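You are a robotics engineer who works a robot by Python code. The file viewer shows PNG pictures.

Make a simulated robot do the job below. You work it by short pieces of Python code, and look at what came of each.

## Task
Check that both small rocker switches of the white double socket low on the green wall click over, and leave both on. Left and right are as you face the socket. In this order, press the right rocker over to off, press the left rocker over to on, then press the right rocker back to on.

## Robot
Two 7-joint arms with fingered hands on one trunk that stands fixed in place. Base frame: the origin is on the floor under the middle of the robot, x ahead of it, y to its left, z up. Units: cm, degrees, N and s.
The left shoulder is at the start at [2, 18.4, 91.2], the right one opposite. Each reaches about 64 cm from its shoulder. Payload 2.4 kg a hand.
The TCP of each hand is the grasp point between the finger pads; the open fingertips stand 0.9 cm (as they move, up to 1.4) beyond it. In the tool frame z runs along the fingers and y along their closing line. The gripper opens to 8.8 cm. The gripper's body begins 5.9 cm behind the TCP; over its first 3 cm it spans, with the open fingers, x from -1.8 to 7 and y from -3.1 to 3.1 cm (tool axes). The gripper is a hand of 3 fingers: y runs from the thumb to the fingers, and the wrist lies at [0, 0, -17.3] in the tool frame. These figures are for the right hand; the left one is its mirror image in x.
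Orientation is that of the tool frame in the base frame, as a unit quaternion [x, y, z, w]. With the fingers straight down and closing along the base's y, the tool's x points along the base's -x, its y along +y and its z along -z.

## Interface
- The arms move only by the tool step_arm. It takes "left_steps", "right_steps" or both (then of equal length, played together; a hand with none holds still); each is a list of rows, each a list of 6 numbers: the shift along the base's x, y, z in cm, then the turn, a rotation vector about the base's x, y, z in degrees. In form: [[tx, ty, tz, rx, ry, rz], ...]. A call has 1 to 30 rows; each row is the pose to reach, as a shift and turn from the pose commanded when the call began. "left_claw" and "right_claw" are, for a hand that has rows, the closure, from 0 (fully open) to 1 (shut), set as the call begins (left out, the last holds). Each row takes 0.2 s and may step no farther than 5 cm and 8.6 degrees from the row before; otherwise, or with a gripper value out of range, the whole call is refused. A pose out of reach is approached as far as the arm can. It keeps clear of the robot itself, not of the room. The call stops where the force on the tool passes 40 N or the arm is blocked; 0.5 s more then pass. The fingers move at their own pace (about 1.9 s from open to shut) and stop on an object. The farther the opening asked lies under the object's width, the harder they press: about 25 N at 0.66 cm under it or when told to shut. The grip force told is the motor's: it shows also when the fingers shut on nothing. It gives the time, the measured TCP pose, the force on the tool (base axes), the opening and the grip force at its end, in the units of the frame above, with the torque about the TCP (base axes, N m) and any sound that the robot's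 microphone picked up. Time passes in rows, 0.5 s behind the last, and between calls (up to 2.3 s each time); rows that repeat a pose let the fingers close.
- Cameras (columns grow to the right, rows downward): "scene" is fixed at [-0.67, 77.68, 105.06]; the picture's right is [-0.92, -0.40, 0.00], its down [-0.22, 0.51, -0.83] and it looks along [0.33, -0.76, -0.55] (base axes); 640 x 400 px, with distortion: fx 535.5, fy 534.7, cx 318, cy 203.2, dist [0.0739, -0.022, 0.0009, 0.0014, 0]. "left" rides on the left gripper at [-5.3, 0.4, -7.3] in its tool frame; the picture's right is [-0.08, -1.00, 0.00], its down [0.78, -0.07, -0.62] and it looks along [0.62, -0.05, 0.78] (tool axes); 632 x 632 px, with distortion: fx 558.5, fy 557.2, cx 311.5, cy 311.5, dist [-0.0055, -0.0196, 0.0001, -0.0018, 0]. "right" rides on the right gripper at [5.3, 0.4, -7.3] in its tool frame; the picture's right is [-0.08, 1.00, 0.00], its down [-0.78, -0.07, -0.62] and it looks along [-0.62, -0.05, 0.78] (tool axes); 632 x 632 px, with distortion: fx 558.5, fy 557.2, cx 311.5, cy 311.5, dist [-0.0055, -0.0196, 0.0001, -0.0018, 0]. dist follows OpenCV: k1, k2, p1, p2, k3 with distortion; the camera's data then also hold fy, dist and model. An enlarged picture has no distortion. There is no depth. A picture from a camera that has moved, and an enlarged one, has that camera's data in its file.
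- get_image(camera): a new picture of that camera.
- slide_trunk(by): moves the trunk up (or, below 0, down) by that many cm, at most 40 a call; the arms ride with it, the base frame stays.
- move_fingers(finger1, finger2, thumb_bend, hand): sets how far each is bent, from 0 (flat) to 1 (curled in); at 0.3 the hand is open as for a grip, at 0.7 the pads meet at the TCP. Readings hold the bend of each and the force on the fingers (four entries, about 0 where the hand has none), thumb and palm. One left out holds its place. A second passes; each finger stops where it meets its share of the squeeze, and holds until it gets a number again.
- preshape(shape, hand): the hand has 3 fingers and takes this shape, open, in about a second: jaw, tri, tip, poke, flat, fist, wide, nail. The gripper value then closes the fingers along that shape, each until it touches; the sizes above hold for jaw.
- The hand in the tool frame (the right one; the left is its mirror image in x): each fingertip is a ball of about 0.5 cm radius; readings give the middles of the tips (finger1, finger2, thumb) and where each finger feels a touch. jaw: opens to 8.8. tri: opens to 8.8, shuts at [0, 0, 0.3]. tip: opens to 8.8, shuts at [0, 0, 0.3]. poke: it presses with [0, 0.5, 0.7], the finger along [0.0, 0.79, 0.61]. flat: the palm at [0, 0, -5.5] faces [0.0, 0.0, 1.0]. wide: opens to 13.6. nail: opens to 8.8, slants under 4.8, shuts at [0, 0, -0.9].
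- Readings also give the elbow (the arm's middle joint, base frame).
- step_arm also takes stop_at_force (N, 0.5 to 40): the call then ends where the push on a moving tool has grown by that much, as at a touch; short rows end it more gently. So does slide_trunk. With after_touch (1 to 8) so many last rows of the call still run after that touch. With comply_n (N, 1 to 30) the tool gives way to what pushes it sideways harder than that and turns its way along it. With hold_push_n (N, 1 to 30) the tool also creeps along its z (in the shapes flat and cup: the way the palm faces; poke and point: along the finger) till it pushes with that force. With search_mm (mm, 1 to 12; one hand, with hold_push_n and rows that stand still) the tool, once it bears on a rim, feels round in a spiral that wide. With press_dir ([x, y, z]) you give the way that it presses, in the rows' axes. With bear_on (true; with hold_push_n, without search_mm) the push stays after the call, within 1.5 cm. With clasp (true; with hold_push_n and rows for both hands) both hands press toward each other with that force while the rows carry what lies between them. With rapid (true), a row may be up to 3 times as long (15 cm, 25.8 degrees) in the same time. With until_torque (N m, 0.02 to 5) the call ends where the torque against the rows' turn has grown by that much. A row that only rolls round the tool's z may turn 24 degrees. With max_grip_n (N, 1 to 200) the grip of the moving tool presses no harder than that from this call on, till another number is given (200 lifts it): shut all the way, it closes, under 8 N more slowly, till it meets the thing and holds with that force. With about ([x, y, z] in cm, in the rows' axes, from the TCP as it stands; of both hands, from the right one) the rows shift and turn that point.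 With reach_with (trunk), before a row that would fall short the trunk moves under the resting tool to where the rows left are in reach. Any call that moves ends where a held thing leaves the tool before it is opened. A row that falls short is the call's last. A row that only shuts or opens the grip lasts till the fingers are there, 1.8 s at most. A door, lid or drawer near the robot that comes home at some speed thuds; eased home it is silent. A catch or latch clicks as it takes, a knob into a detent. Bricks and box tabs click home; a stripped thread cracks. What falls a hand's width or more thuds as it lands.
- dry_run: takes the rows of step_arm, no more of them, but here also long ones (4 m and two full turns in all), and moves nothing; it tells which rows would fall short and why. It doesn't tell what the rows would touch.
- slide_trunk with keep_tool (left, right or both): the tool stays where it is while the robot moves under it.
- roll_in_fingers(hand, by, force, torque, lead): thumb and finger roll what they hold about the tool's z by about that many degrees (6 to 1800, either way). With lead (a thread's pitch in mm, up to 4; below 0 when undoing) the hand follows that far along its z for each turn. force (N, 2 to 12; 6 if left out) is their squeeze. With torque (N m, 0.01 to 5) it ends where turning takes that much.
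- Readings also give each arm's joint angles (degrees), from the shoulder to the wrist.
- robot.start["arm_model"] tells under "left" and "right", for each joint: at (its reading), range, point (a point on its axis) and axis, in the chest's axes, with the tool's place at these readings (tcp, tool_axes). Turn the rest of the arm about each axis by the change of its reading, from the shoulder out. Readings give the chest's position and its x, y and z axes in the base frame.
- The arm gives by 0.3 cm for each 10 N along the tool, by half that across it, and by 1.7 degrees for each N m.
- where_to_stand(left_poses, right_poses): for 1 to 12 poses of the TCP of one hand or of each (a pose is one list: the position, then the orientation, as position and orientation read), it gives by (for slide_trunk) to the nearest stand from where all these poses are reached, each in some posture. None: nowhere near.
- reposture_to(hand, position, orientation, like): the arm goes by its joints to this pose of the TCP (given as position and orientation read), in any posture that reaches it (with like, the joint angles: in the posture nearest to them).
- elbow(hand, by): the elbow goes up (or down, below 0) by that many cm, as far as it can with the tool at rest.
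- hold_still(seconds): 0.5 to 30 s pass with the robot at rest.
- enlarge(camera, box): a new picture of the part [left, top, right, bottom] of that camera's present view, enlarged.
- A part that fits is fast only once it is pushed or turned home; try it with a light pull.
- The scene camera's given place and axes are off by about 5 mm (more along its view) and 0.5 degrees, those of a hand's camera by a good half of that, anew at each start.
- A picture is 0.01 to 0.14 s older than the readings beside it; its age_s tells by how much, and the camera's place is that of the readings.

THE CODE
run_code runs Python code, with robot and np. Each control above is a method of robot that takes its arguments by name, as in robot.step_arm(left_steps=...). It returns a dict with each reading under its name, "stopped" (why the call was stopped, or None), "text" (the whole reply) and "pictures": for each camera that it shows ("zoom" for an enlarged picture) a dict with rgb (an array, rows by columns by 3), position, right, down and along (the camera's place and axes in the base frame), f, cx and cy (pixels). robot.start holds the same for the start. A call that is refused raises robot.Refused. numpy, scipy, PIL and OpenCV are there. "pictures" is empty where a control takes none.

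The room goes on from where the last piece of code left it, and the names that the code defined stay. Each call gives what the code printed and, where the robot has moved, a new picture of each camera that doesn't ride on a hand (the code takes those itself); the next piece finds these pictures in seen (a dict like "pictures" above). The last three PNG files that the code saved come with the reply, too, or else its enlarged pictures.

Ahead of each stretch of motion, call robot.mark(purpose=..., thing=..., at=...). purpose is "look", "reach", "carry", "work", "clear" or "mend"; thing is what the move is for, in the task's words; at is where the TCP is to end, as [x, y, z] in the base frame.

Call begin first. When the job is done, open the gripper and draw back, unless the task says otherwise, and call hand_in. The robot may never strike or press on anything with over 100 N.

Request:
begin()

```text
The code runs in /workdir/runs/start0.
t: 0.0
left_position: [23.34, 31.44, 77.51]
left_orientation: [0.0, 1.0, 0.0, 0.0]
left_contact_force: [-0.7, 0.8, 0.3]
left_wrist_torque: [0.0, 0.04, 0.01]
left_opening: 8.81
left_finger_force: 0.1
left_shape: jaw
left_bend: [0.3, 0.3, 0.3]
left_finger forces: [0.0, 0.0, 0.0, 0.0, 0.0, 0.0]
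left_fingertips: [[-0.78, 4.89, 0.35], [0.79, 4.89, 0.32], [0.06, -4.96, 0.32]]
left_joint angles: [152.5, -1.6, -37.5, 127.1, 31.3, -35.4, 29.9]
left_elbow: [14.89, 19.45, 111.54]
right_position: [27.56, 0.61, 73.23]
right_orientation: [0.0, 1.0, 0.0, 0.001]
right_contact_force: [-0.3, 0.1, 0.0]
right_wrist_torque: [0.01, -0.01, -0.02]
right_opening: 8.77
right_finger_force: 0.1
right_shape: jaw
right_bend: [0.3, 0.3, 0.3]
right_finger forces: [0.0, 0.0, 0.0, 0.1, 0.0, 0.0]
right_fingertips: [[0.73, 4.93, 0.41], [-0.81, 4.87, 0.37], [-0.07, -4.98, 0.29]]
right_joint angles: [133.9, -7.4, 42.2, 106.3, -40.4, -40.2, -21.0]
right_elbow: [20.32, -13.45, 105.81]
trunk travel left (down, up): [-12.5, 70.5]
chest position: [0.06, 0.03, 91.1]
chest axes: [[1.0, 0.0, -0.0002], [0.0, 1.0, -0.0001], [0.0002, 0.0001, 1.0]]
at 0 s; pictures: scene
```

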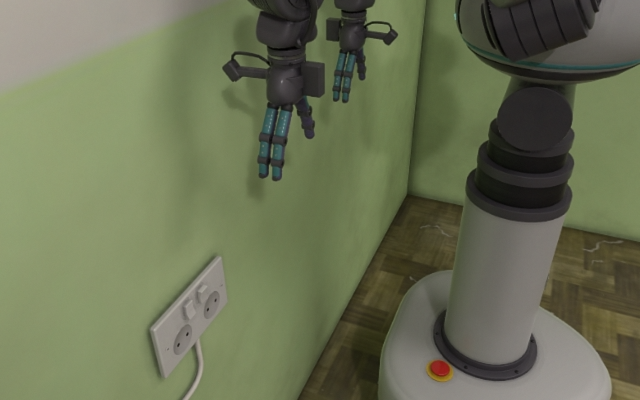

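```python
import numpy as np, json
from PIL import Image
print({k:(v if k!='pictures' else list(v)) for k,v in robot.start.items() if k!='text'})
z=robot.enlarge(camera="scene", box=[130,245,250,390])
Z0=z['pictures']['zoom']
print({k:v for k,v in Z0.items() if k!='rgb'}, Z0['rgb'].shape)
Image.fromarray(Z0['rgb']).save('z0.png')
L0=robot.get_image(camera="left")['pictures']['left']
R0=robot.get_image(camera="right")['pictures']['right']
Image.fromarray(L0['rgb']).save('l0.png');Image.fromarray(R0['rgb']).save('r0.png')
print({k:v for k,v in L0.items() if k!='rgb'})
print({k:v for k,v in R0.items() if k!='rgb'})
```

```text
{'stopped': None, 't': 0.0, 'left_position': [23.34, 31.44, 77.51], 'left_orientation': [0.0, 1.0, 0.0, 0.0], 'left_contact_force': [-0.7, 0.8, 0.3], 'left_wrist_torque': [0.0, 0.04, 0.01], 'left_opening': 8.81, 'left_finger_force': 0.1, 'left_shape': 'jaw', 'left_bend': [0.3, 0.3, 0.3], 'left_finger forces': [0.0, 0.0, 0.0, 0.0, 0.0, 0.0], 'left_fingertips': [[-0.78, 4.89, 0.35], [0.79, 4.89, 0.32], [0.06, -4.96, 0.32]], 'left_joint angles': [152.5, -1.6, -37.5, 127.1, 31.3, -35.4, 29.9], 'left_elbow': [14.89, 19.45, 111.54], 'right_position': [27.56, 0.61, 73.23], 'right_orientation': [0.0, 1.0, 0.0, 0.001], 'right_contact_force': [-0.3, 0.1, 0.0], 'right_wrist_torque': [0.01, -0.01, -0.02], 'right_opening': 8.77, 'right_finger_force': 0.1, 'right_shape': 'jaw', 'right_bend': [0.3, 0.3, 0.3], 'right_finger forces': [0.0, 0.0, 0.0, 0.1, 0.0, 0.0], 'right_fingertips': [[0.73, 4.93, 0.41], [-0.81, 4.87, 0.37], [-0.07, -4.98, 0.29]], 'right_joint angles': [133.9, -7.4, 42.2, 106.3, -40.4, -40.2, -21.0], 'right_elbow': [20.32, -13.45, 105.81], 'trunk travel left (down, up)': [-12.5, 70.5], 'chest position': [0.06, 0.03, 91.1], 'chest axes': [[1.0, 0.0,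 -0.0002], [0.0, 1.0, -0.0001], [0.0002, 0.0001, 1.0]], 'pictures': ['scene', 'right', 'left'], 'arm_model': {'left': {'at': [152.46, -1.57, -37.47, 127.09, 31.28, -35.37, 29.94], 'range': [[-66.0, 170.0], [-23.0, 147.0], [-147.0, 147.0], [2.0, 144.0], [-164.0, 164.0], [-115.0, 115.0], [-172.0, 172.0]], 'point': [[1.98, 12.31, 0.02], [1.98, 18.42, 0.03], [5.29, 18.23, 6.39], [14.89, 19.36, 20.31], [19.03, 23.81, 15.84], [23.37, 31.34, 3.6], [23.37, 31.34, -1.9]], 'axis': [[0.0, -1.0, -0.0001], [-0.8868, 0.0, 0.4622], [-0.462, 0.0275, -0.8864], [-0.5294, 0.7933, 0.3006], [-0.289, -0.5017, 0.8153], [0.8666, -0.499, 0.0001], [-0.0002, -0.0001, 1.0]], 'slides': [False, False, False, False, False, False, False], 'tcp': [23.37, 31.34, -13.71], 'tool_axes': [[-1.0, 0.0, -0.0002], [0.0, 1.0, 0.0001], [0.0002, 0.0001, -1.0]]}, 'right': {'at': [133.86, -7.45, 42.22, 106.29, -40.42, -40.22, -20.95], 'range': [[-66.0, 170.0], [-23.0, 147.0], [-147.0, 147.0], [2.0, 144.0], [-164.0, 164.0], [-115.0, 115.0], [-172.0, 172.0]], 'point': [[1.98, -12.33, 0.02], [1.98, -18.44, 0.02], [7.11, -17.51, 4.95], [20.26, -13.6, 14.9], [24.02, -8.52, 10.8], [27.51, 0.54, -0.65], [27.52, 0.54, -6.15]], 'axis': [[0.0, -1.0, -0.0001], [0.6931, 0.0001, -0.7209], [0.7148, 0.1296, 0.6872], [-0.5349, 0.7343, 0.418], [0.2319, 0.6033, -0.763], [0.934, -0.3572, 0.0014], [0.0016, 0.0002, -1.0]], 'slides': [False, False, False, False, False, False, False], 'tcp': [27.54, 0.55, -17.96], 'tool_axes': [[-1.0, -0.0004, -0.0016], [-0.0004, 1.0, 0.0002], [0.0016, 0.0002, -1.0]]}}}
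{'position': array([ -0.67,  77.68, 105.06]), 'right': array([-0.9184, -0.3957,  0.    ]), 'down': array([-0.2194,  0.5092, -0.8322]), 'along': array([ 0.3293, -0.7643, -0.5545]), 'f': 1477.9, 'cx': 670.5, 'cy': -114.5, 'age_s': 0.066} (397, 640, 3)
{'position': array([28.64, 31.83, 84.58]), 'right': array([ 8.390e-02, -9.965e-01,  2.000e-04]), 'down': array([-0.7812, -0.0656,  0.6209]), 'along': array([-0.6187, -0.0522, -0.7839]), 'f': 558.5, 'cx': 311.5, 'cy': 311.5, 'fy': 557.2, 'dist': array([-0.0055, -0.0196,  0.0001, -0.0018,  0.    ]), 'model': 'radial', 'age_s': 0.029}
{'position': array([22.14,  1.07, 80.33]), 'right': array([0.0838, 0.9965, 0.0012]), 'down': array([ 0.7801, -0.0663,  0.6222]), 'along': array([ 0.6201, -0.0513, -0.7829]), 'f': 558.5, 'cx': 311.5, 'cy': 311.5, 'fy': 557.2, 'dist': array([-0.0055, -0.0196,  0.0001, -0.0018,  0.    ]), 'model': 'radial', 'age_s': 0.051}
at 0 s; pictures: z0.png, l0.png, r0.png
```

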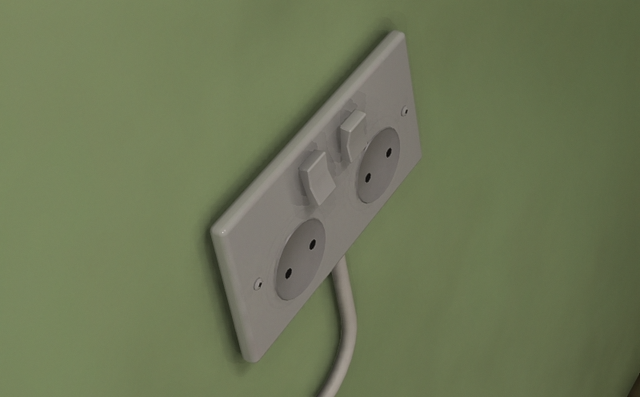

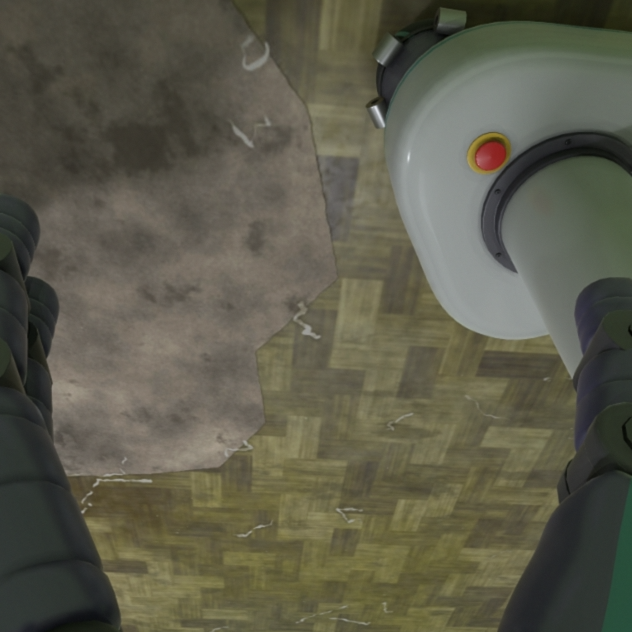

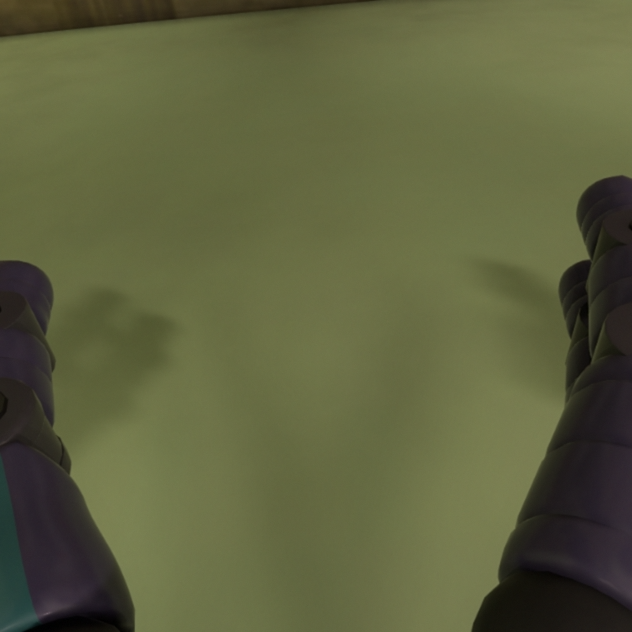

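```python
import cv2
def ray(P,u,v):
    if 'dist' in P and P.get('dist') is not None:
        K=np.array([[P['f'],0,P['cx']],[0,P.get('fy',P['f']),P['cy']],[0,0,1]])
        x,y=cv2.undistortPoints(np.array([[[u,v]]],float),K,np.array(P['dist'],float))[0,0]
    else:
        x=(u-P['cx'])/P['f'];y=(v-P['cy'])/P['f']
    d=np.array(P['along'])+x*np.array(P['right'])+y*np.array(P['down'])
    return np.array(P['position'],float),d/np.linalg.norm(d)
def hit(P,u,v,n,c):
    o,d=ray(P,u,v);n=np.array(n,float)
    return o+d*(c-n@o)/(n@d)
def proj(P,X):
    q=np.array(X,float)-P['position']
    p=np.array([q@P['right'],q@P['down'],q@P['along']])
    K=np.array([[P['f'],0,P['cx']],[0,P.get('fy',P['f']),P['cy']],[0,0,1]])
    D=np.array(P['dist'],float) if 'dist' in P else np.zeros(5)
    return cv2.projectPoints(p.reshape(1,1,3),np.zeros(3),np.zeros(3),K,D)[0][0,0]
S0=robot.get_image(camera="scene")['pictures']['scene']
for uv in [(408,194),(352,299),(298,399),(500,210),(639,241)]:
    print(uv,hit(S0,*uv,[0,0,1],0))
for uv in [(0,37),(200,17),(390,1)]:
    print(uv,hit(R0,*uv,[0,0,1],0))
z=robot.enlarge(camera="scene", box=[175,275,220,325])
Z1=z['pictures']['zoom']
print({k:v for k,v in Z1.items() if k!='rgb'}, Z1['rgb'].shape)
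Image.fromarray(Z1['rgb']).save('z1.png')
Image.fromarray(S0['rgb']).resize((1280,800),Image.LANCZOS).save('s0.png')
```

```text
(408, 194) [ 34.1704838  -85.56555673   0.        ]
(352, 299) [ 3.40013250e+01 -2.66753183e+01  1.42108547e-14]
(298, 399) [34.16973013  8.34222086  0.        ]
(500, 210) [  2.56064559 -88.05459372   0.        ]
(639, 241) [-38.90101584 -87.31754209   0.        ]
(0, 37) [ 35.81094398 -41.38043296   0.        ]
(200, 17) [ 35.83195269 -14.45695153   0.        ]
(390, 1) [36.00462365 10.09928706  0.        ]
{'position': array([ -0.67,  77.68, 105.06]), 'right': array([-0.9184, -0.3957,  0.    ]), 'down': array([-0.2194,  0.5092, -0.8322]), 'along': array([ 0.3293, -0.7643, -0.5545]), 'f': 4268.8, 'cx': 1275.4, 'cy': -569.5, 'age_s': 0.066} (397, 640, 3)
at 0 s; pictures: z1.png, s0.png
```

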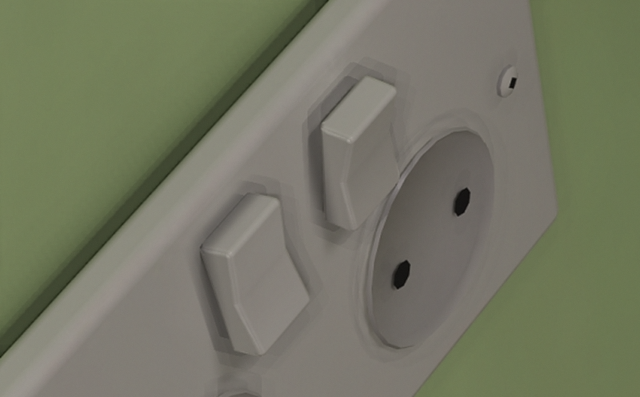

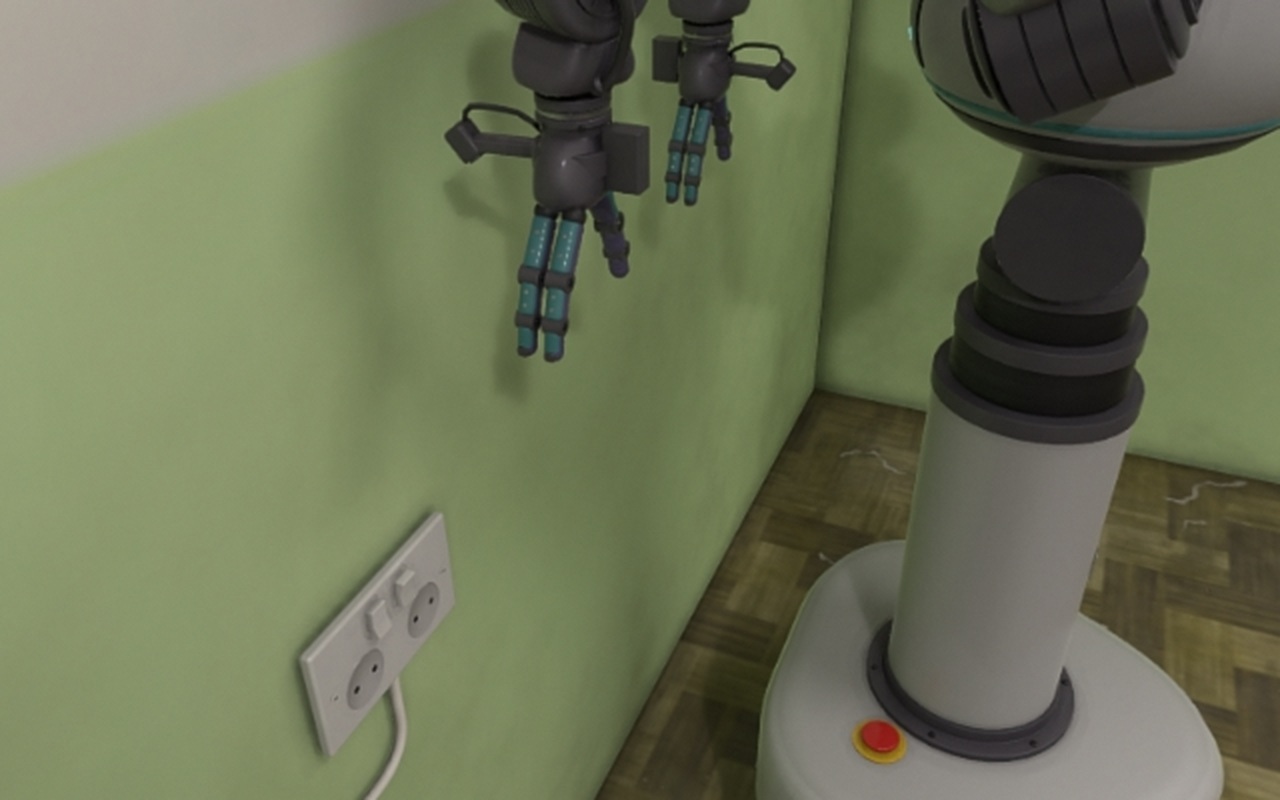

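```python
np.set_printoptions(precision=2,suppress=True)
for X in (33.2,34,35):
    print(X)
    for n,uv in dict(TL=(217,233),TR=(403,31),BR=(422,156),BL=(254,363),sL=(258,284),sR=(405,112),h1=(289,273),h2=(312,244),h3=(368,177),h4=(389,153)).items():
        print('  ',n,hit(Z0,*uv,[1,0,0],X))
    for n,uv in dict(LTL=(226,256),LTR=(279,199),LBL=(259,353),LBR=(309,295),RTL=(349,141),RTR=(396,89),RBL=(351,229),RBR=(398,175)).items():
        print('  ',n,hit(Z1,*uv,[1,0,0],X))
import inspect
print([m for m in dir(robot) if not m.startswith('_')])
```

```text
33.2
   TL [33.2  46.01 59.65]
   TR [33.2  31.76 59.58]
   BR [33.2  31.52 51.09]
   BL [33.2  45.71 51.14]
   sL [33.2  44.45 54.95]
   sR [33.2  32.45 54.91]
   h1 [33.2  42.49 53.63]
   h2 [33.2  40.69 53.71]
   h3 [33.2  36.03 53.71]
   h4 [33.2  34.17 53.65]
   LTL [33.2  40.12 57.79]
   LTR [33.2  38.7  57.74]
   LBL [33.2  39.78 55.37]
   LBR [33.2  38.39 55.36]
   RTL [33.2  36.82 57.36]
   RTR [33.2  35.45 57.34]
   RBL [33.2  37.12 55.68]
   RBR [33.2  35.74 55.67]
34
   TL [34.   45.26 58.58]
   TR [34.   30.67 58.5 ]
   BR [34.   30.43 49.81]
   BL [34.   44.95 49.87]
   sL [34.   43.66 53.77]
   sR [34.   31.38 53.73]
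   h1 [34.   41.66 52.41]
   h2 [34.   39.82 52.49]
   h3 [34.   35.05 52.5 ]
   h4 [34.   33.14 52.43]
   LTL [34.   39.23 56.68]
   LTR [34.   37.78 56.63]
   LBL [34.   38.89 54.2 ]
   LBR [34.   37.46 54.19]
   RTL [34.   35.85 56.23]
   RTR [34.   34.46 56.21]
   RBL [34.   36.16 54.52]
   RBR [34.   34.75 54.5 ]
35
   TL [35.   44.33 57.24]
   TR [35.   29.32 57.16]
   BR [35.   29.06 48.22]
   BL [35.   44.01 48.28]
   sL [35.   42.68 52.29]
   sR [35.   30.05 52.25]
   h1 [35.   40.62 50.89]
   h2 [35.   38.73 50.98]
   h3 [35.   33.82 50.98]
   h4 [35.   31.85 50.91]
   LTL [35.   38.12 55.28]
   LTR [35.   36.63 55.23]
   LBL [35.   37.77 52.73]
   LBR [35.   36.3  52.72]
   RTL [35.   34.65 54.83]
   RTR [35.   33.21 54.8 ]
   RBL [35.   34.96 53.06]
   RBR [35.   33.51 53.05]
['Refused', 'start']
at 0 s; pictures: none, as the robot has not moved
```

```python
robot.mark(purpose="reach", thing="right rocker of the double socket", at=[27,36.5,57])
r=robot.preshape(shape="poke",hand="left")
print(r['text'])
z=robot.enlarge(camera="scene", box=[210,30,350,190])
Z2=z['pictures']['zoom']
Image.fromarray(Z2['rgb']).save('z2.png')
L1=robot.get_image(camera="left")['pictures']['left']
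Image.fromarray(L1['rgb']).save('l1.png')
```

```text
t: 1.6
left_position: [23.34, 31.44, 77.51]
left_orientation: [0.0, 1.0, 0.0, 0.0]
left_contact_force: [-0.4, -0.1, -0.7]
left_wrist_torque: [0.01, -0.01, -0.01]
left_opening: 0.0
left_finger_force: 0.2
left_shape: poke
left_bend: [0.81, 0.81, 0.96]
left_finger forces: [0.1, 0.1, 0.0, 0.1, 0.1, 0.0]
left_fingertips: [[-0.75, 0.49, -1.97], [0.87, 0.38, -1.98], [0.0, 0.37, 0.13]]
left_joint angles: [152.5, -1.6, -37.5, 127.1, 31.3, -35.4, 29.9]
left_elbow: [14.89, 19.45, 111.54]
right_position: [27.56, 0.61, 73.23]
right_orientation: [0.0, 1.0, 0.0, 0.001]
right_contact_force: [-0.3, 0.9, 0.1]
right_wrist_torque: [0.0, 0.01, -0.01]
right_opening: 8.77
right_finger_force: 0.2
right_shape: jaw
right_bend: [0.3, 0.3, 0.3]
right_finger forces: [0.1, 0.0, 0.0, 0.0, 0.0, 0.0]
right_fingertips: [[0.73, 4.93, 0.41], [-0.81, 4.87, 0.37], [-0.07, -4.98, 0.29]]
right_joint angles: [133.9, -7.4, 42.2, 106.3, -40.4, -40.2, -21.0]
right_elbow: [20.32, -13.45, 105.81]
trunk travel left (down, up): [-12.5, 70.5]
chest position: [0.06, 0.03, 91.1]
chest axes: [[1.0, 0.0, -0.0002], [0.0, 1.0, -0.0001], [0.0002, 0.0001, 1.0]]
at 2 s; pictures: scene, z2.png, l1.png
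```

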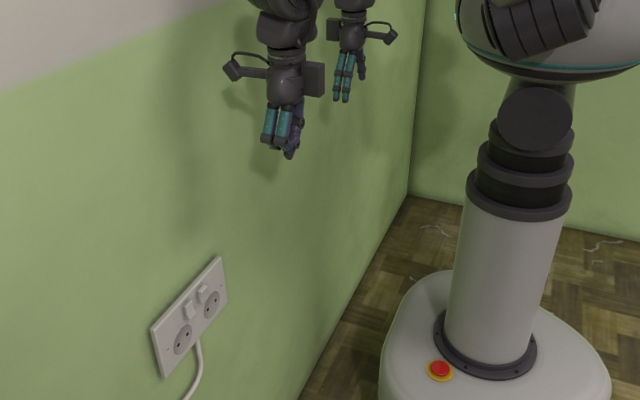

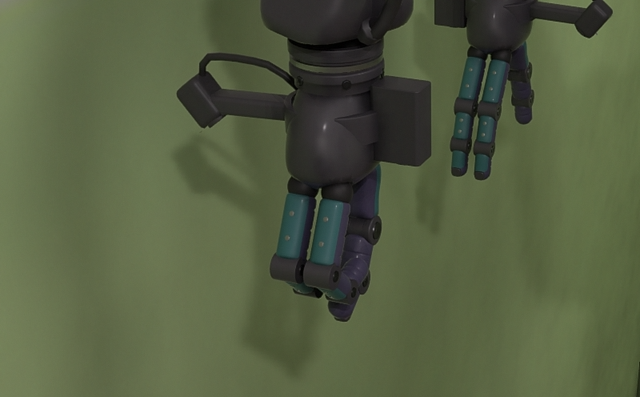

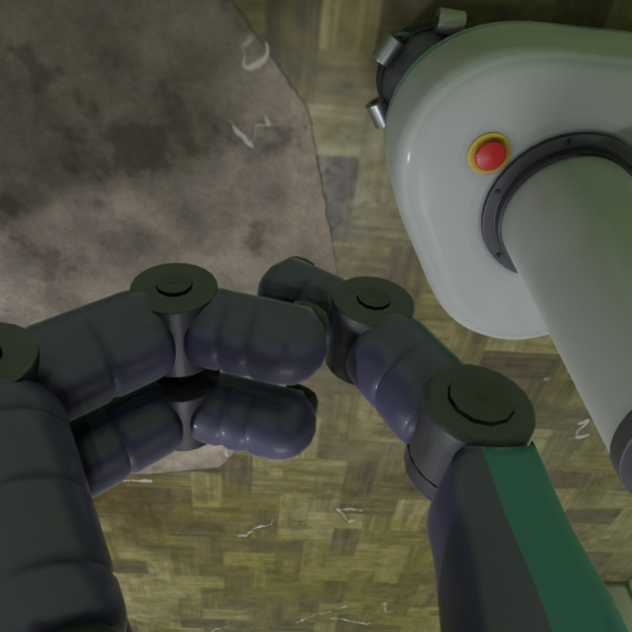

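```python
from scipy.spatial.transform import Rotation as Rot, Slerp
def pose(r,h='left'):
    return np.array(r[h+'_position'],float),Rot.from_quat(r[h+'_orientation'])
p0,Q0=pose(r)
def tool_hit(P,p,Q,u,v,xt):
    o,d=ray(P,u,v);o=Q.inv().apply(o-p);d=Q.inv().apply(d)
    return o+d*(xt-o[0])/d[0]
for n,uv,xt in [('thumb joint cap',(373,297),-0.7),('thumb joint rim',(373,277),-0.7),('f dist joint',(174,284),-1.5),('f dist rim',(174,264),-1.5),('f mid joint',(-5,350),-1.55),('f mid rim',(0,323),-1.55),('tip',(290,287),0),('tip front',(297,257),0)]:
    print(n,tool_hit(L1,p0,Q0,*uv,xt))
print(proj(L1,p0+Q0.apply(r['left_fingertips'][2])), proj(Z2,p0+Q0.apply(r['left_fingertips'][2])))
a=12
Qg=Rot.from_euler('z',-a,degrees=True)*Rot.from_euler('y',-90,degrees=True)*Q0
print(Qg.as_matrix())
pg=np.array([27.5,35.6,56.6])
def rows_to(p0,Q0,pg,Qg,n,ease=True):
    rv=(Qg*Q0.inv()).as_rotvec(degrees=True)
    out=[]
    for i in range(1,n+1):
        s=i/n
        if ease: s=0.5*s+0.5*(0.5-0.5*np.cos(np.pi*s))
        out.append([*((pg-p0)*s),*(rv*s)])
    return [[float(x) for x in o] for o in out]
rows=rows_to(p0,Q0,pg,Qg,15)
print(robot.dry_run(left_steps=rows)['text'])
rows2=rows+[[rows[-1][0]+6,rows[-1][1]+3,rows[-1][2]-2]+rows[-1][3:]]
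print(robot.dry_run(left_steps=rows2)['text'])
```

```text
thumb joint cap [-0.7  -0.86 -0.82]
thumb joint rim [-0.7  -0.9  -0.33]
f dist joint [-1.5   1.63 -1.92]
f dist rim [-1.5   1.71 -1.52]
f mid joint [-1.55  3.04 -3.21]
f mid rim [-1.55  3.16 -2.83]
tip [0.   0.29 0.25]
tip front [0.   0.2  1.15]
[284.85 290.97] [325.15 301.65]
[[-0.    0.21  0.98]
 [ 0.    0.98 -0.21]
 [-1.    0.   -0.  ]]
every row is in reach
left fingertips at the last pose, as now bent (base frame): [[25.7, 36.4, 57.3], [25.7, 36.4, 55.7], [27.8, 35.8, 56.5]]
every row is in reach
left fingertips at the last pose, as now bent (base frame): [[31.7, 39.4, 55.3], [31.7, 39.4, 53.7], [33.8, 38.8, 54.5]]
at 2 s; pictures: scene
```

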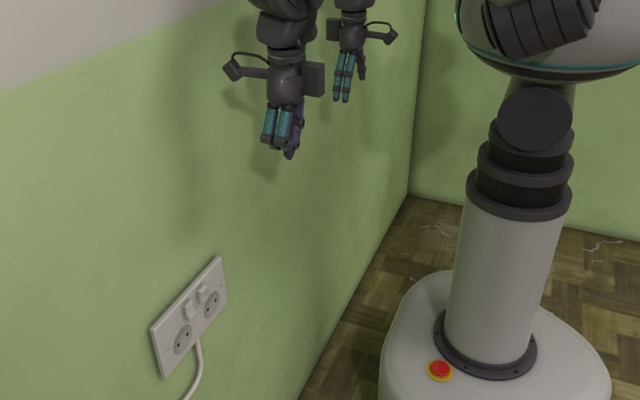

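```python
a=20
Qg=Rot.from_euler('z',-a,degrees=True)*Rot.from_euler('y',-90,degrees=True)*Q0
TIP=np.array([0,0.37,0.13])
pg=np.array([28.7,36.3,56.6])-Qg.apply(TIP)
rows=rows_to(p0,Q0,pg,Qg,16)
rows2=rows+[[rows[-1][0]+6,rows[-1][1]+3,rows[-1][2]-2]+rows[-1][3:]]
d=robot.dry_run(left_steps=rows2)['text'];print(d)
if d.startswith('every row'):
    robot.mark(purpose="reach", thing="right rocker of the double socket", at=[float(x) for x in pg])
    r=robot.step_arm(left_steps=rows)
    print(r['text'])
    L2=robot.get_image(camera="left")['pictures']['left']
    Image.fromarray(L2['rgb']).save('l2.png')
    Z3=robot.enlarge(camera="scene", box=[150,250,250,350])['pictures']['zoom']
    Image.fromarray(Z3['rgb']).save('z3.png')
```

```text
left hand would fall short: row 17 (row 17: the arm is stretched; short by 2.2 cm and 0.0 degrees; the last pose is in reach with the trunk moved by -10.0 cm; with reach_with the robot looks for a place from which the rows are in reach)
left fingertips at the last pose, as now bent (base frame): [[32.8, 40.1, 55.3], [32.8, 40.1, 53.7], [34.8, 39.1, 54.5]]
at 2 s; pictures: scene
```

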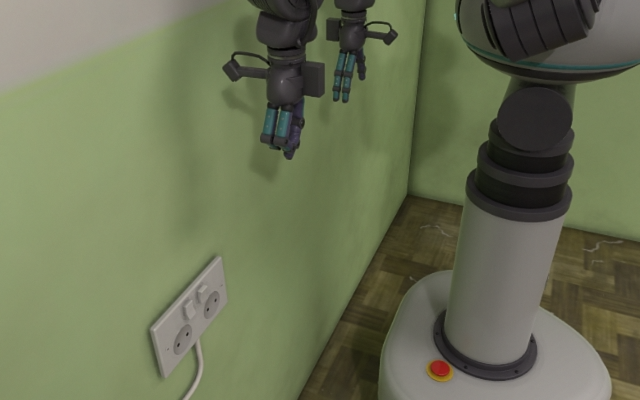

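```python
robot.mark(purpose="reach", thing="right rocker of the double socket", at=[float(x) for x in pg])
r=robot.slide_trunk(by=-9)
print(r['stopped'],r['left_position'],r['right_position'],r['chest position'])
p0,Q0=pose(r)
rows=rows_to(p0,Q0,pg,Qg,15)
rows2=rows+[[rows[-1][0]+6,rows[-1][1]+3,rows[-1][2]-2]+rows[-1][3:]]
d=robot.dry_run(left_steps=rows2)['text'];print(d)
if d.startswith('every row') and not r['stopped']:
    r=robot.step_arm(left_steps=rows)
    print(r['text'])
    L2=robot.get_image(camera="left")['pictures']['left']
    Image.fromarray(L2['rgb']).save('l2.png')
    Z3=robot.enlarge(camera="scene", box=[150,250,250,350])['pictures']['zoom']
    Image.fromarray(Z3['rgb']).save('z3.png')
```

```text
None [23.34, 31.45, 68.43] [27.58, 0.53, 64.33] [0.08, 0.06, 82.24]
every row is in reach
left fingertips at the last pose, as now bent (base frame): [[32.7, 40.3, 55.4], [32.7, 40.3, 53.8], [34.8, 38.8, 54.6]]
t: 7.2
left_position: [28.57, 35.85, 56.59]
left_orientation: [0.121, 0.695, -0.123, 0.699]
left_contact_force: [0.5, 0.8, -0.4]
left_wrist_torque: [-0.01, 0.01, -0.01]
left_opening: 0.0
left_finger_force: 0.0
left_shape: poke
left_bend: [0.8, 0.8, 0.34]
left_finger forces: [0.0, 0.1, 0.0, 0.0, 0.0, 0.0]
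left_fingertips: [[-0.83, 0.75, -2.22], [0.84, 0.73, -2.13], [-0.02, 0.02, 0.29]]
left_joint angles: [142.7, 106.2, -16.7, 90.4, 53.4, -54.1, -81.4]
left_elbow: [-0.49, 41.01, 74.86]
right_position: [27.57, 0.53, 64.29]
right_orientation: [0.0, 1.0, 0.0, 0.001]
right_contact_force: [-0.8, 0.5, 0.7]
right_wrist_torque: [0.03, 0.0, -0.01]
right_opening: 8.77
right_finger_force: 0.0
right_shape: jaw
right_bend: [0.3, 0.3, 0.3]
right_finger forces: [0.1, 0.0, 0.0, 0.1, 0.0, 0.0]
right_fingertips: [[0.73, 4.93, 0.41], [-0.81, 4.87, 0.37], [-0.07, -4.98, 0.29]]
right_joint angles: [133.9, -7.5, 42.3, 106.1, -40.2, -40.4, -21.1]
right_elbow: [20.26, -13.7, 96.92]
left joints allow a turn about the tool's z of: [150.0, -260.0]
trunk travel left (down, up): [-3.5, 79.5]
chest position: [-0.01, 0.01, 82.1]
chest axes: [[1.0, 0.0, -0.0001], [0.0, 1.0, -0.0002], [0.0001, 0.0002, 1.0]]
at 7 s; pictures: scene, l2.png, z3.png
```

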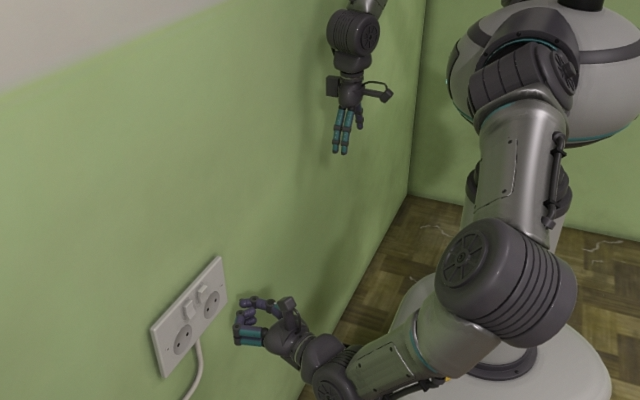

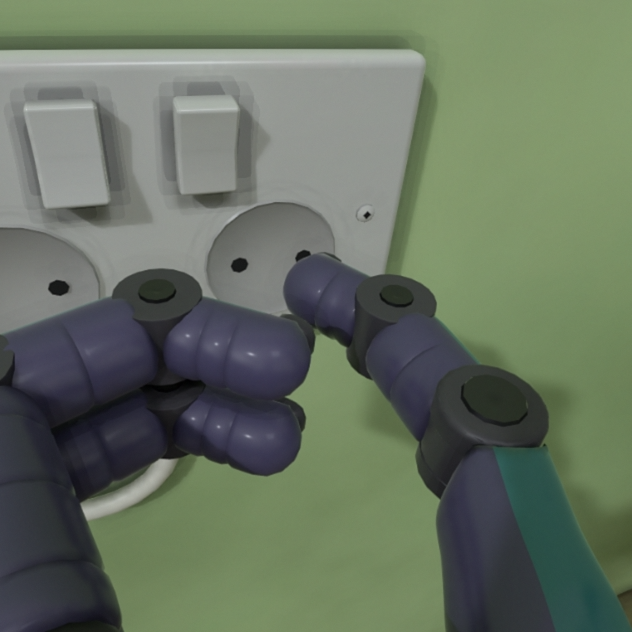

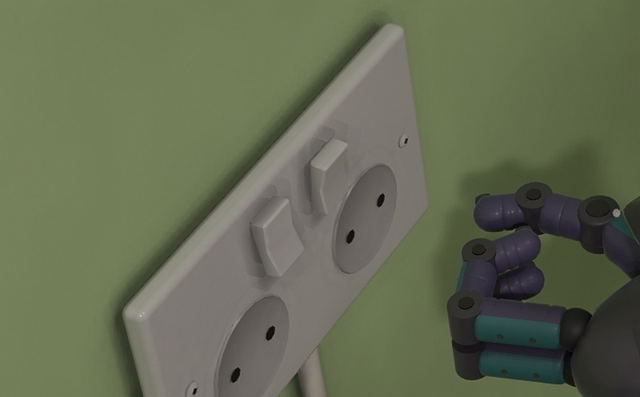

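```python
p1,Q1=pose(r)
tip=p1+Q1.apply(r['left_fingertips'][2]);print('tip',tip)
print('hand cam',proj(L2,tip),'scene',proj(Z3,tip))
for i in (0,1):
    f=p1+Q1.apply(r['left_fingertips'][i]);print(proj(L2,f),proj(Z3,f))
ZL=robot.enlarge(camera="left", box=[0,40,390,350])['pictures']['zoom']
Image.fromarray(ZL['rgb']).save('zl.png');print(ZL['rgb'].shape,proj(ZL,tip))
Z4=robot.enlarge(camera="scene", box=[175,275,265,330])['pictures']['zoom']
Image.fromarray(Z4['rgb']).resize((1280,794),Image.LANCZOS).save('z4.png');print(Z4['rgb'].shape,proj(Z4,tip)*2)
def tri(A,ua,B,ub):
    o1,d1=ray(A,*ua);o2,d2=ray(B,*ub)
    t=np.linalg.lstsq(np.c_[d1,-d2],o2-o1,rcond=None)[0]
    a_=o1+t[0]*d1;b_=o2+t[1]*d2
    return a_,b_,np.linalg.norm(a_-b_)
for n,ua,ub in [('sR',(366,213),(405,141)),('h2',(59,288),(270,333)),('h3',(239,265),(350,236)),('h4',(304,257),(381,200))]:
    print(n,tri(L2,ua,Z3,ub))
```

```text
tip [28.85 35.77 56.61]
hand cam [315.63 262.38] scene [459.97 203.61]
[261.62 317.73] [491.5  236.19]
[260.16 406.42] [494.07 272.54]
(632, 632, 3) [511.27 426.25]
(397, 640, 3) [859.56 377.64]
sR (array([33.08, 32.68, 54.95]), array([33.08, 32.55, 55.07]), np.float64(0.18335373359546808))
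h2 (array([33.67, 40.19, 53.41]), array([33.51, 40.33, 53.19]), np.float64(0.3023501020187157))
h3 (array([33.29, 35.93, 53.69]), array([33.26, 35.98, 53.63]), np.float64(0.08855819809409513))
h4 (array([33.11, 34.26, 53.82]), array([33.11, 34.26, 53.81]), np.float64(0.006345029363163392))
at 7 s; pictures: zl.png, z4.png
```

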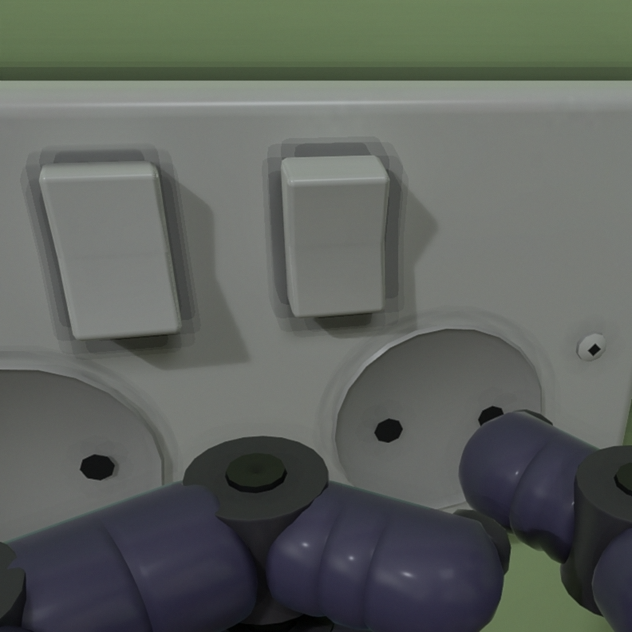

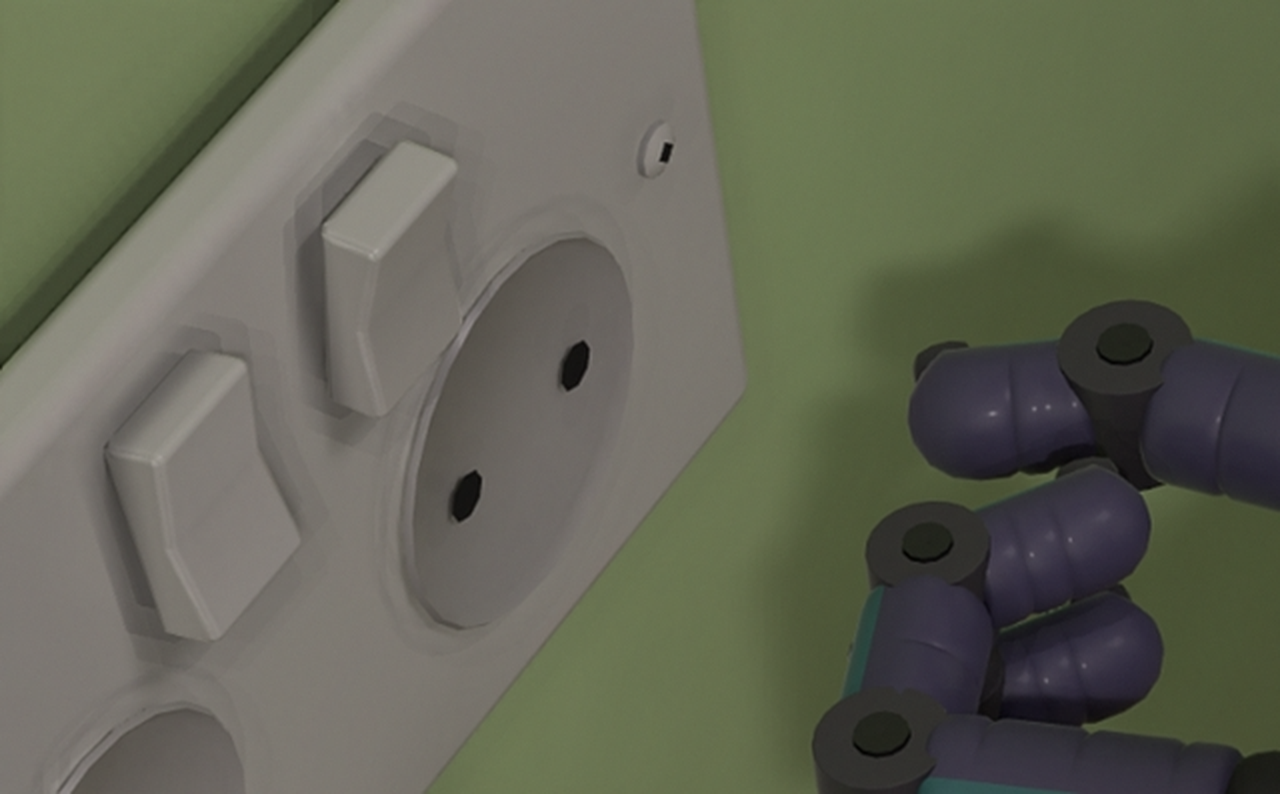

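```python
def camtool(P,p,Q):
    return Q.inv().apply(P['position']-p),Q.inv().apply(P['right']),Q.inv().apply(P['down']),Q.inv().apply(P['along'])
np.set_printoptions(precision=3,suppress=True)
print(camtool(L0,*pose(robot.start)))
print(camtool(L1,*pose(robot.start)))
print(camtool(L2,p1,Q1))
print(camtool(ZL,p1,Q1))
print({k:v for k,v in L2.items() if k!='rgb'})
g=robot.get_image(camera="left");print(g['text'])
L2b=g['pictures']['left'];print(camtool(L2b,p1,Q1))
ZT=robot.enlarge(camera="left", box=[160,230,420,490])['pictures']['zoom']
Image.fromarray(ZT['rgb']).save('zt.png')
for i in range(3):
    print(proj(ZT,p1+Q1.apply(r['left_fingertips'][i])))
print(ZT['f'],Z4['f'])
```

```text
(array([-5.3 ,  0.39, -7.07]), array([-0.084, -0.997, -0.   ]), array([ 0.781, -0.066, -0.621]), array([ 0.619, -0.052,  0.784]))
(array([-5.3 ,  0.39, -7.07]), array([-0.084, -0.997, -0.   ]), array([ 0.781, -0.066, -0.621]), array([ 0.619, -0.052,  0.784]))
(array([-5.066,  0.503, -7.384]), array([-0.083, -0.997,  0.001]), array([ 0.78 , -0.066, -0.622]), array([ 0.62 , -0.051,  0.783]))
(array([-5.066,  0.503, -7.384]), array([-0.083, -0.997,  0.001]), array([ 0.78 , -0.066, -0.622]), array([ 0.62 , -0.051,  0.783]))
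{'position': array([21.77, 38.85, 61.61]), 'right': array([-0.338, -0.937,  0.085]), 'down': array([-0.604,  0.147, -0.784]), 'along': array([ 0.722, -0.316, -0.615]), 'f': 558.5, 'cx': 311.5, 'cy': 311.5, 'fy': 557.2, 'dist': array([-0.005, -0.02 ,  0.   , -0.002,  0.   ]), 'model': 'radial', 'age_s': 0.033}
taken
(array([-5.066,  0.503, -7.384]), array([-0.083, -0.997,  0.001]), array([ 0.78 , -0.066, -0.622]), array([ 0.62 , -0.051,  0.783]))
[246.651 213.012]
[243.179 428.277]
[377.425  78.641]
1352.6 3832.8
at 7 s; pictures: zt.png
```

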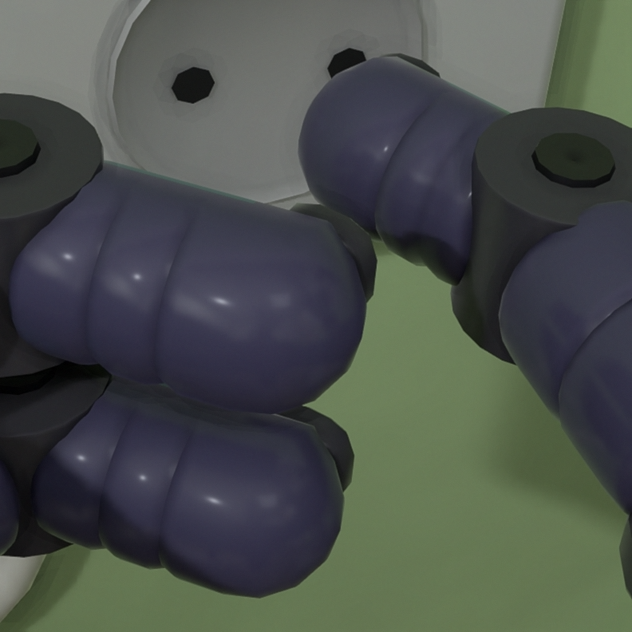

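```python
def fix(P,pts,uvs):
    offs=[]
    for X,uv in zip(pts,uvs):
        o,d=ray(P,*uv);v=X-o
        offs.append(v-(v@d)*d)
    print(np.array(offs))
    return np.mean(offs,0)
tips=[p1+Q1.apply(t) for t in r['left_fingertips']]
dL=fix(ZT,tips,[(262,305),(251,505),(383,143)])
dS=fix(Z4,tips,[(1092/2,526/2),(1104/2,660/2),(972/2,414/2)])
def sh(P,d):
    P=dict(P);P['position']=P['position']+d;return P
ZLc=sh(ZL,dL);Z4c=sh(Z4,dS);L2c=sh(L2,dL);Z3c=sh(Z3,dS)
C={}
for n,ua,ub in [('sR',(594,349),(665,153)),('h3',(388,430),(466,495)),('h4',(491,417),(575,365)),
  ('R_TL',(289,181),(375,257)),('R_TR',(387,179),(456,164)),('R_BL',(296,315),(383,414)),('R_BR',(383,311),(461,315)),('R_ML',(293,246),(368,335)),
  ('L_TL',(45,180),(158,462)),('L_TR',(156,177),(245,364)),('L_BL',(77,337),(215,638)),('L_BR',(179,331),(299,541)),('L_ML',(64,259),(172,548))]:
    a_,b_,e=tri(ZLc,ua,Z4c,(ub[0]/2,ub[1]/2));C[n]=(a_+b_)/2
    print(n,a_,b_,round(e,2))
for n,ua,ub in [('sR',(366,213),(405,141)),('h2',(59,288),(270,333))]:
    print(n,tri(L2c,ua,Z3c,ub))
```

```text
[[ 0.319 -0.002  0.328]
 [ 0.336 -0.041  0.268]
 [ 0.263 -0.023  0.348]]
[[0.981 0.312 0.276]
 [1.029 0.304 0.3  ]
 [0.965 0.278 0.324]]
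sR [34.706 31.906 54.437] [34.707 31.951 54.396] 0.06
h3 [34.777 35.606 53.208] [34.75  35.656 53.149] 0.08
h4 [34.739 33.732 53.241] [34.723 33.783 53.186] 0.08
R_TL [34.133 37.119 57.756] [34.125 37.156 57.719] 0.05
R_TR [34.137 35.804 57.738] [34.136 35.828 57.716] 0.03
R_BL [34.352 37.107 55.723] [34.339 37.139 55.688] 0.05
R_BR [34.387 35.794 55.658] [34.396 35.761 55.692] 0.05
R_ML [34.364 37.087 56.772] [34.341 37.164 56.691] 0.11
L_TL [34.433 40.041 57.761] [34.415 40.079 57.718] 0.06
L_TR [34.412 38.75  57.764] [34.402 38.777 57.735] 0.04
L_BL [34.157 40.06  55.752] [34.128 40.097 55.705] 0.07
L_BR [34.155 38.757 55.719] [34.136 38.788 55.682] 0.05
L_ML [34.467 40.033 56.723] [34.439 40.078 56.668] 0.08
sR (array([34.696, 31.949, 54.498]), array([34.697, 32.006, 54.446]), np.float64(0.07733240057252579))
h2 (array([34.85 , 40.262, 53.121]), array([34.797, 40.31 , 53.051]), np.float64(0.09980276909090466))
at 7 s; pictures: none, as the robot has not moved
```

```python
tip_cmd=tips[2].copy()      # where the thumb-tip centre stands now (frame of the measurement)
TOFF=tips[2]-p1
def lin(d,n):
    return [[*map(float,np.array(d)*(0.4*(i/n)+0.6*(0.5-0.5*np.cos(np.pi*i/n)))),0,0,0] for i in range(1,n+1)]
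goal=np.array([33.05,36.58,57.37])
robot.mark(purpose="reach", thing="top half of the right rocker", at=[float(x) for x in goal-TOFF])
r=robot.step_arm(left_steps=lin(goal-tip_cmd,6))
tip_cmd=goal.copy()
def show(r):
    p,Q=pose(r)
    print({k:r[k] for k in r if k in('stopped','t','left_position','left_contact_force','left_fingertips','left_finger forces','left_bend') or 'sound' in k or 'touch' in k})
    print('tip',p+Q.apply(r['left_fingertips'][2]))
def look(tag):
    A=robot.enlarge(camera="left", box=[60,130,460,430])['pictures']['zoom']
    B=robot.enlarge(camera="scene", box=[175,275,235,325])['pictures']['zoom']
    Image.fromarray(A['rgb']).save(f'a{tag}.png');Image.fromarray(B['rgb']).save(f'b{tag}.png')
    return A,B
show(r)
A,B=look(1)
Bc=sh(B,dS);print('expected tip in scene zoom',proj(Bc,goal))
```

```text
{'stopped': None, 't': 8.7, 'left_position': [32.74, 36.62, 57.42], 'left_contact_force': [-0.3, 0.2, 0.0], 'left_bend': [0.8, 0.8, 0.34], 'left_finger forces': [0.0, 0.0, 0.1, 0.1, 0.0, 0.1], 'left_fingertips': [[-0.83, 0.75, -2.22], [0.84, 0.73, -2.13], [-0.02, 0.02, 0.29]]}
tip [33.019 36.54  57.441]
expected tip in scene zoom [370.211 152.224]
at 9 s; pictures: scene, a1.png, b1.png
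```

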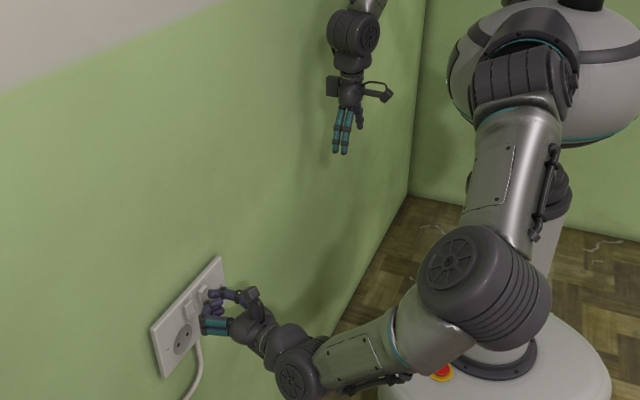

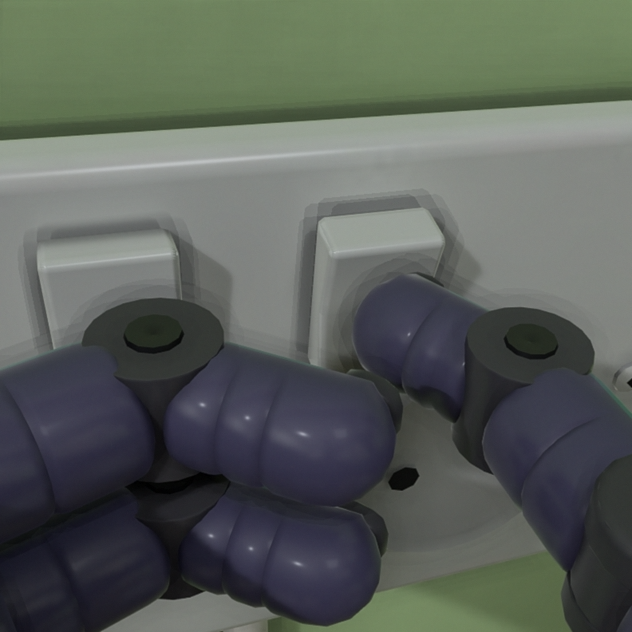

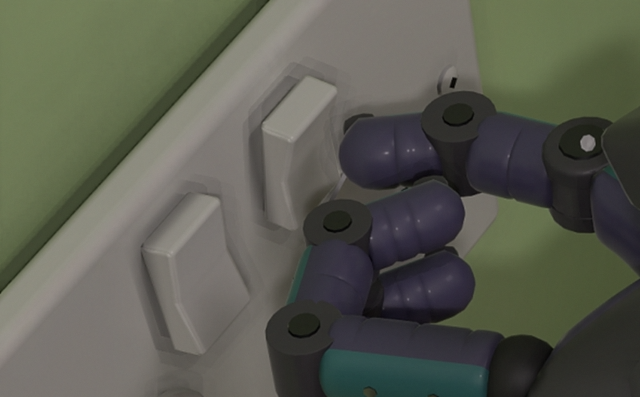

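```python
def press(depth=1.3,back=1.0,F=7):
    xs=[0.25,0.42]
    while xs[-1]<depth-1e-6: xs.append(min(depth,xs[-1]+0.09))
    xs+= [depth]
    rows=[[float(x),0,0,0,0,0] for x in xs]+[[depth-back*0.45,0,0,0,0,0],[depth-back,0,0,0,0,0]]
    return robot.step_arm(left_steps=rows,stop_at_force=F,after_touch=2)
robot.mark(purpose="work", thing="right rocker, over to off", at=[float(x) for x in np.array([33.85,36.58,57.37])-TOFF])
r=press()
print(r['text'])
show(r)
A,B=look(2)
```

```text
t: 11.6
left_position: [32.34, 36.86, 57.22]
left_orientation: [0.122, 0.696, -0.123, 0.697]
left_contact_force: [0.0, 0.2, 0.7]
left_wrist_torque: [0.0, 0.01, 0.01]
left_opening: 0.0
left_finger_force: 0.1
left_shape: poke
left_bend: [0.8, 0.8, 0.34]
left_finger forces: [0.0, 0.1, 0.0, 0.1, 0.0, 0.0]
left_fingertips: [[-0.83, 0.75, -2.22], [0.84, 0.73, -2.13], [-0.02, 0.02, 0.29]]
left_joint angles: [154.9, 109.9, -17.5, 85.0, 44.3, -46.3, -71.5]
left_elbow: [0.38, 40.68, 72.97]
right_position: [27.57, 0.54, 64.28]
right_orientation: [0.0, 1.0, 0.0, 0.001]
right_contact_force: [-0.8, -0.6, -0.7]
right_wrist_torque: [0.03, -0.02, 0.0]
right_opening: 8.77
right_finger_force: 0.1
right_shape: jaw
right_bend: [0.3, 0.3, 0.3]
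right_finger forces: [0.0, 0.0, 0.0, 0.1, 0.0, 0.1]
right_fingertips: [[0.73, 4.93, 0.41], [-0.81, 4.87, 0.37], [-0.07, -4.98, 0.29]]
right_joint angles: [133.8, -7.6, 42.2, 106.1, -40.2, -40.3, -21.1]
right_elbow: [20.2, -13.64, 97.07]
left joints allow a turn about the tool's z of: [150.0, -250.0]
a touch in row 8; it went on from row 14
trunk travel left (down, up): [-3.5, 79.5]
chest position: [0.06, 0.04, 82.09]
chest axes: [[1.0, -0.0001, -0.0002], [0.0001, 1.0, -0.0002], [0.0002, 0.0002, 1.0]]
heard: click
{'stopped': None, 't': 11.6, 'left_position': [32.34, 36.86, 57.22], 'left_contact_force': [0.0, 0.2, 0.7], 'left_bend': [0.8, 0.8, 0.34], 'left_finger forces': [0.0, 0.1, 0.0, 0.1, 0.0, 0.0], 'left_fingertips': [[-0.83, 0.75, -2.22], [0.84, 0.73, -2.13], [-0.02, 0.02, 0.29]], 'a touch in row 8; it went on from row 14': ''}
tip [32.619 36.78  57.24 ]
at 12 s; pictures: scene, a2.png, b2.png
```

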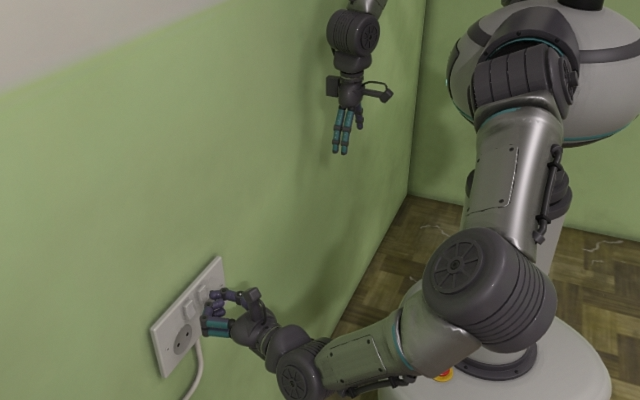

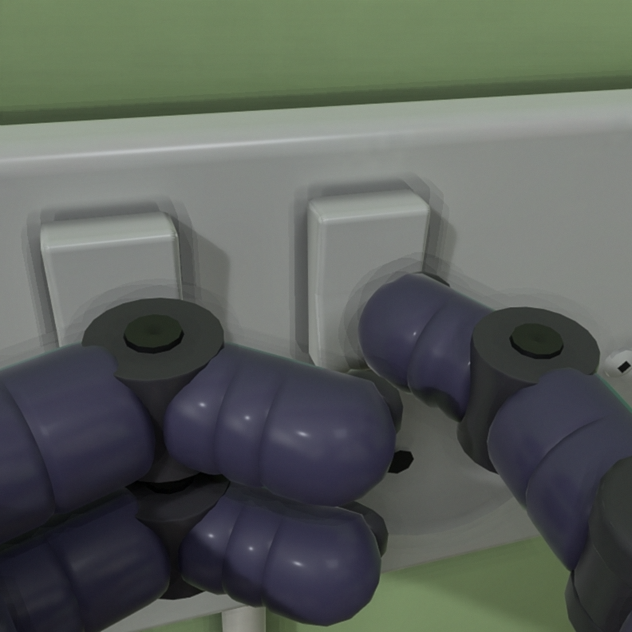

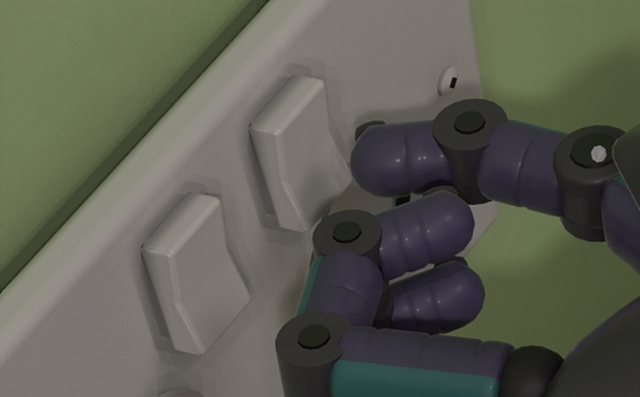

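```python
CAMOFF=ZLc['position']-tips[2]
def locate(A,feats,B,uvtip):
    M=[];b=[]
    for X,uv in feats:
        o,d=ray(A,*uv);Pm=np.eye(3)-np.outer(d,d)
        M.append(Pm);b.append(Pm@(X-CAMOFF))
    o,d=ray(sh(B,dS),*uvtip);Pm=np.eye(3)-np.outer(d,d)
    M.append(Pm*1.5);b.append(1.5*Pm@o)
    M=np.vstack(M);b=np.concatenate(b)
    x=np.linalg.lstsq(M,b,rcond=None)[0]
    return x,np.abs(M@x-b).max()
t_now,e=locate(A,[(C['L_TL'],(47,249)),(C['L_TR'],(175,237)),(C['h3'],(399,461)),(C['sR'],(624,367))],B,(385,161))
print(t_now,e)
```

```text
[32.675 36.704 57.414] 0.024261843316871534
at 12 s; pictures: none, as the robot has not moved
```

```python
goal=np.array([33.05,39.50,56.05])
robot.mark(purpose="reach", thing="bottom half of the left rocker", at=[float(x) for x in goal-TOFF])
r=robot.step_arm(left_steps=lin(goal-t_now,5))
show(r)
p,Q=pose(r);tt=p+Q.apply(r['left_fingertips'][2])
if not r['stopped'] and np.abs(tt-goal).max()<0.3:
    robot.mark(purpose="work", thing="left rocker, over to on", at=[float(x) for x in np.array([33.85,goal[1],goal[2]])-TOFF])
    r=press()
    print([l for l in r['text'].splitlines() if 'heard' in l or 'touch' in l])
    show(r)
A,B=look(3)
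```

```text
{'stopped': None, 't': 12.9, 'left_position': [32.7, 39.54, 55.97], 'left_contact_force': [0.4, -0.5, -0.9], 'left_bend': [0.8, 0.8, 0.34], 'left_finger forces': [0.0, 0.0, 0.0, 0.1, 0.0, 0.0], 'left_fingertips': [[-0.83, 0.75, -2.22], [0.84, 0.73, -2.13], [-0.02, 0.02, 0.29]]}
tip [32.979 39.459 55.991]
['a touch in row 8; it went on from row 14', 'heard: click']
{'stopped': None, 't': 15.9, 'left_position': [32.4, 39.61, 55.9], 'left_contact_force': [-0.8, -0.2, 0.2], 'left_bend': [0.8, 0.8, 0.34], 'left_finger forces': [0.1, 0.0, 0.1, 0.1, 0.1, 0.0], 'left_fingertips': [[-0.83, 0.75, -2.22], [0.84, 0.73, -2.13], [-0.02, 0.02, 0.29]], 'a touch in row 8; it went on from row 14': ''}
tip [32.679 39.53  55.92 ]
at 16 s; pictures: scene, a3.png, b3.png
```

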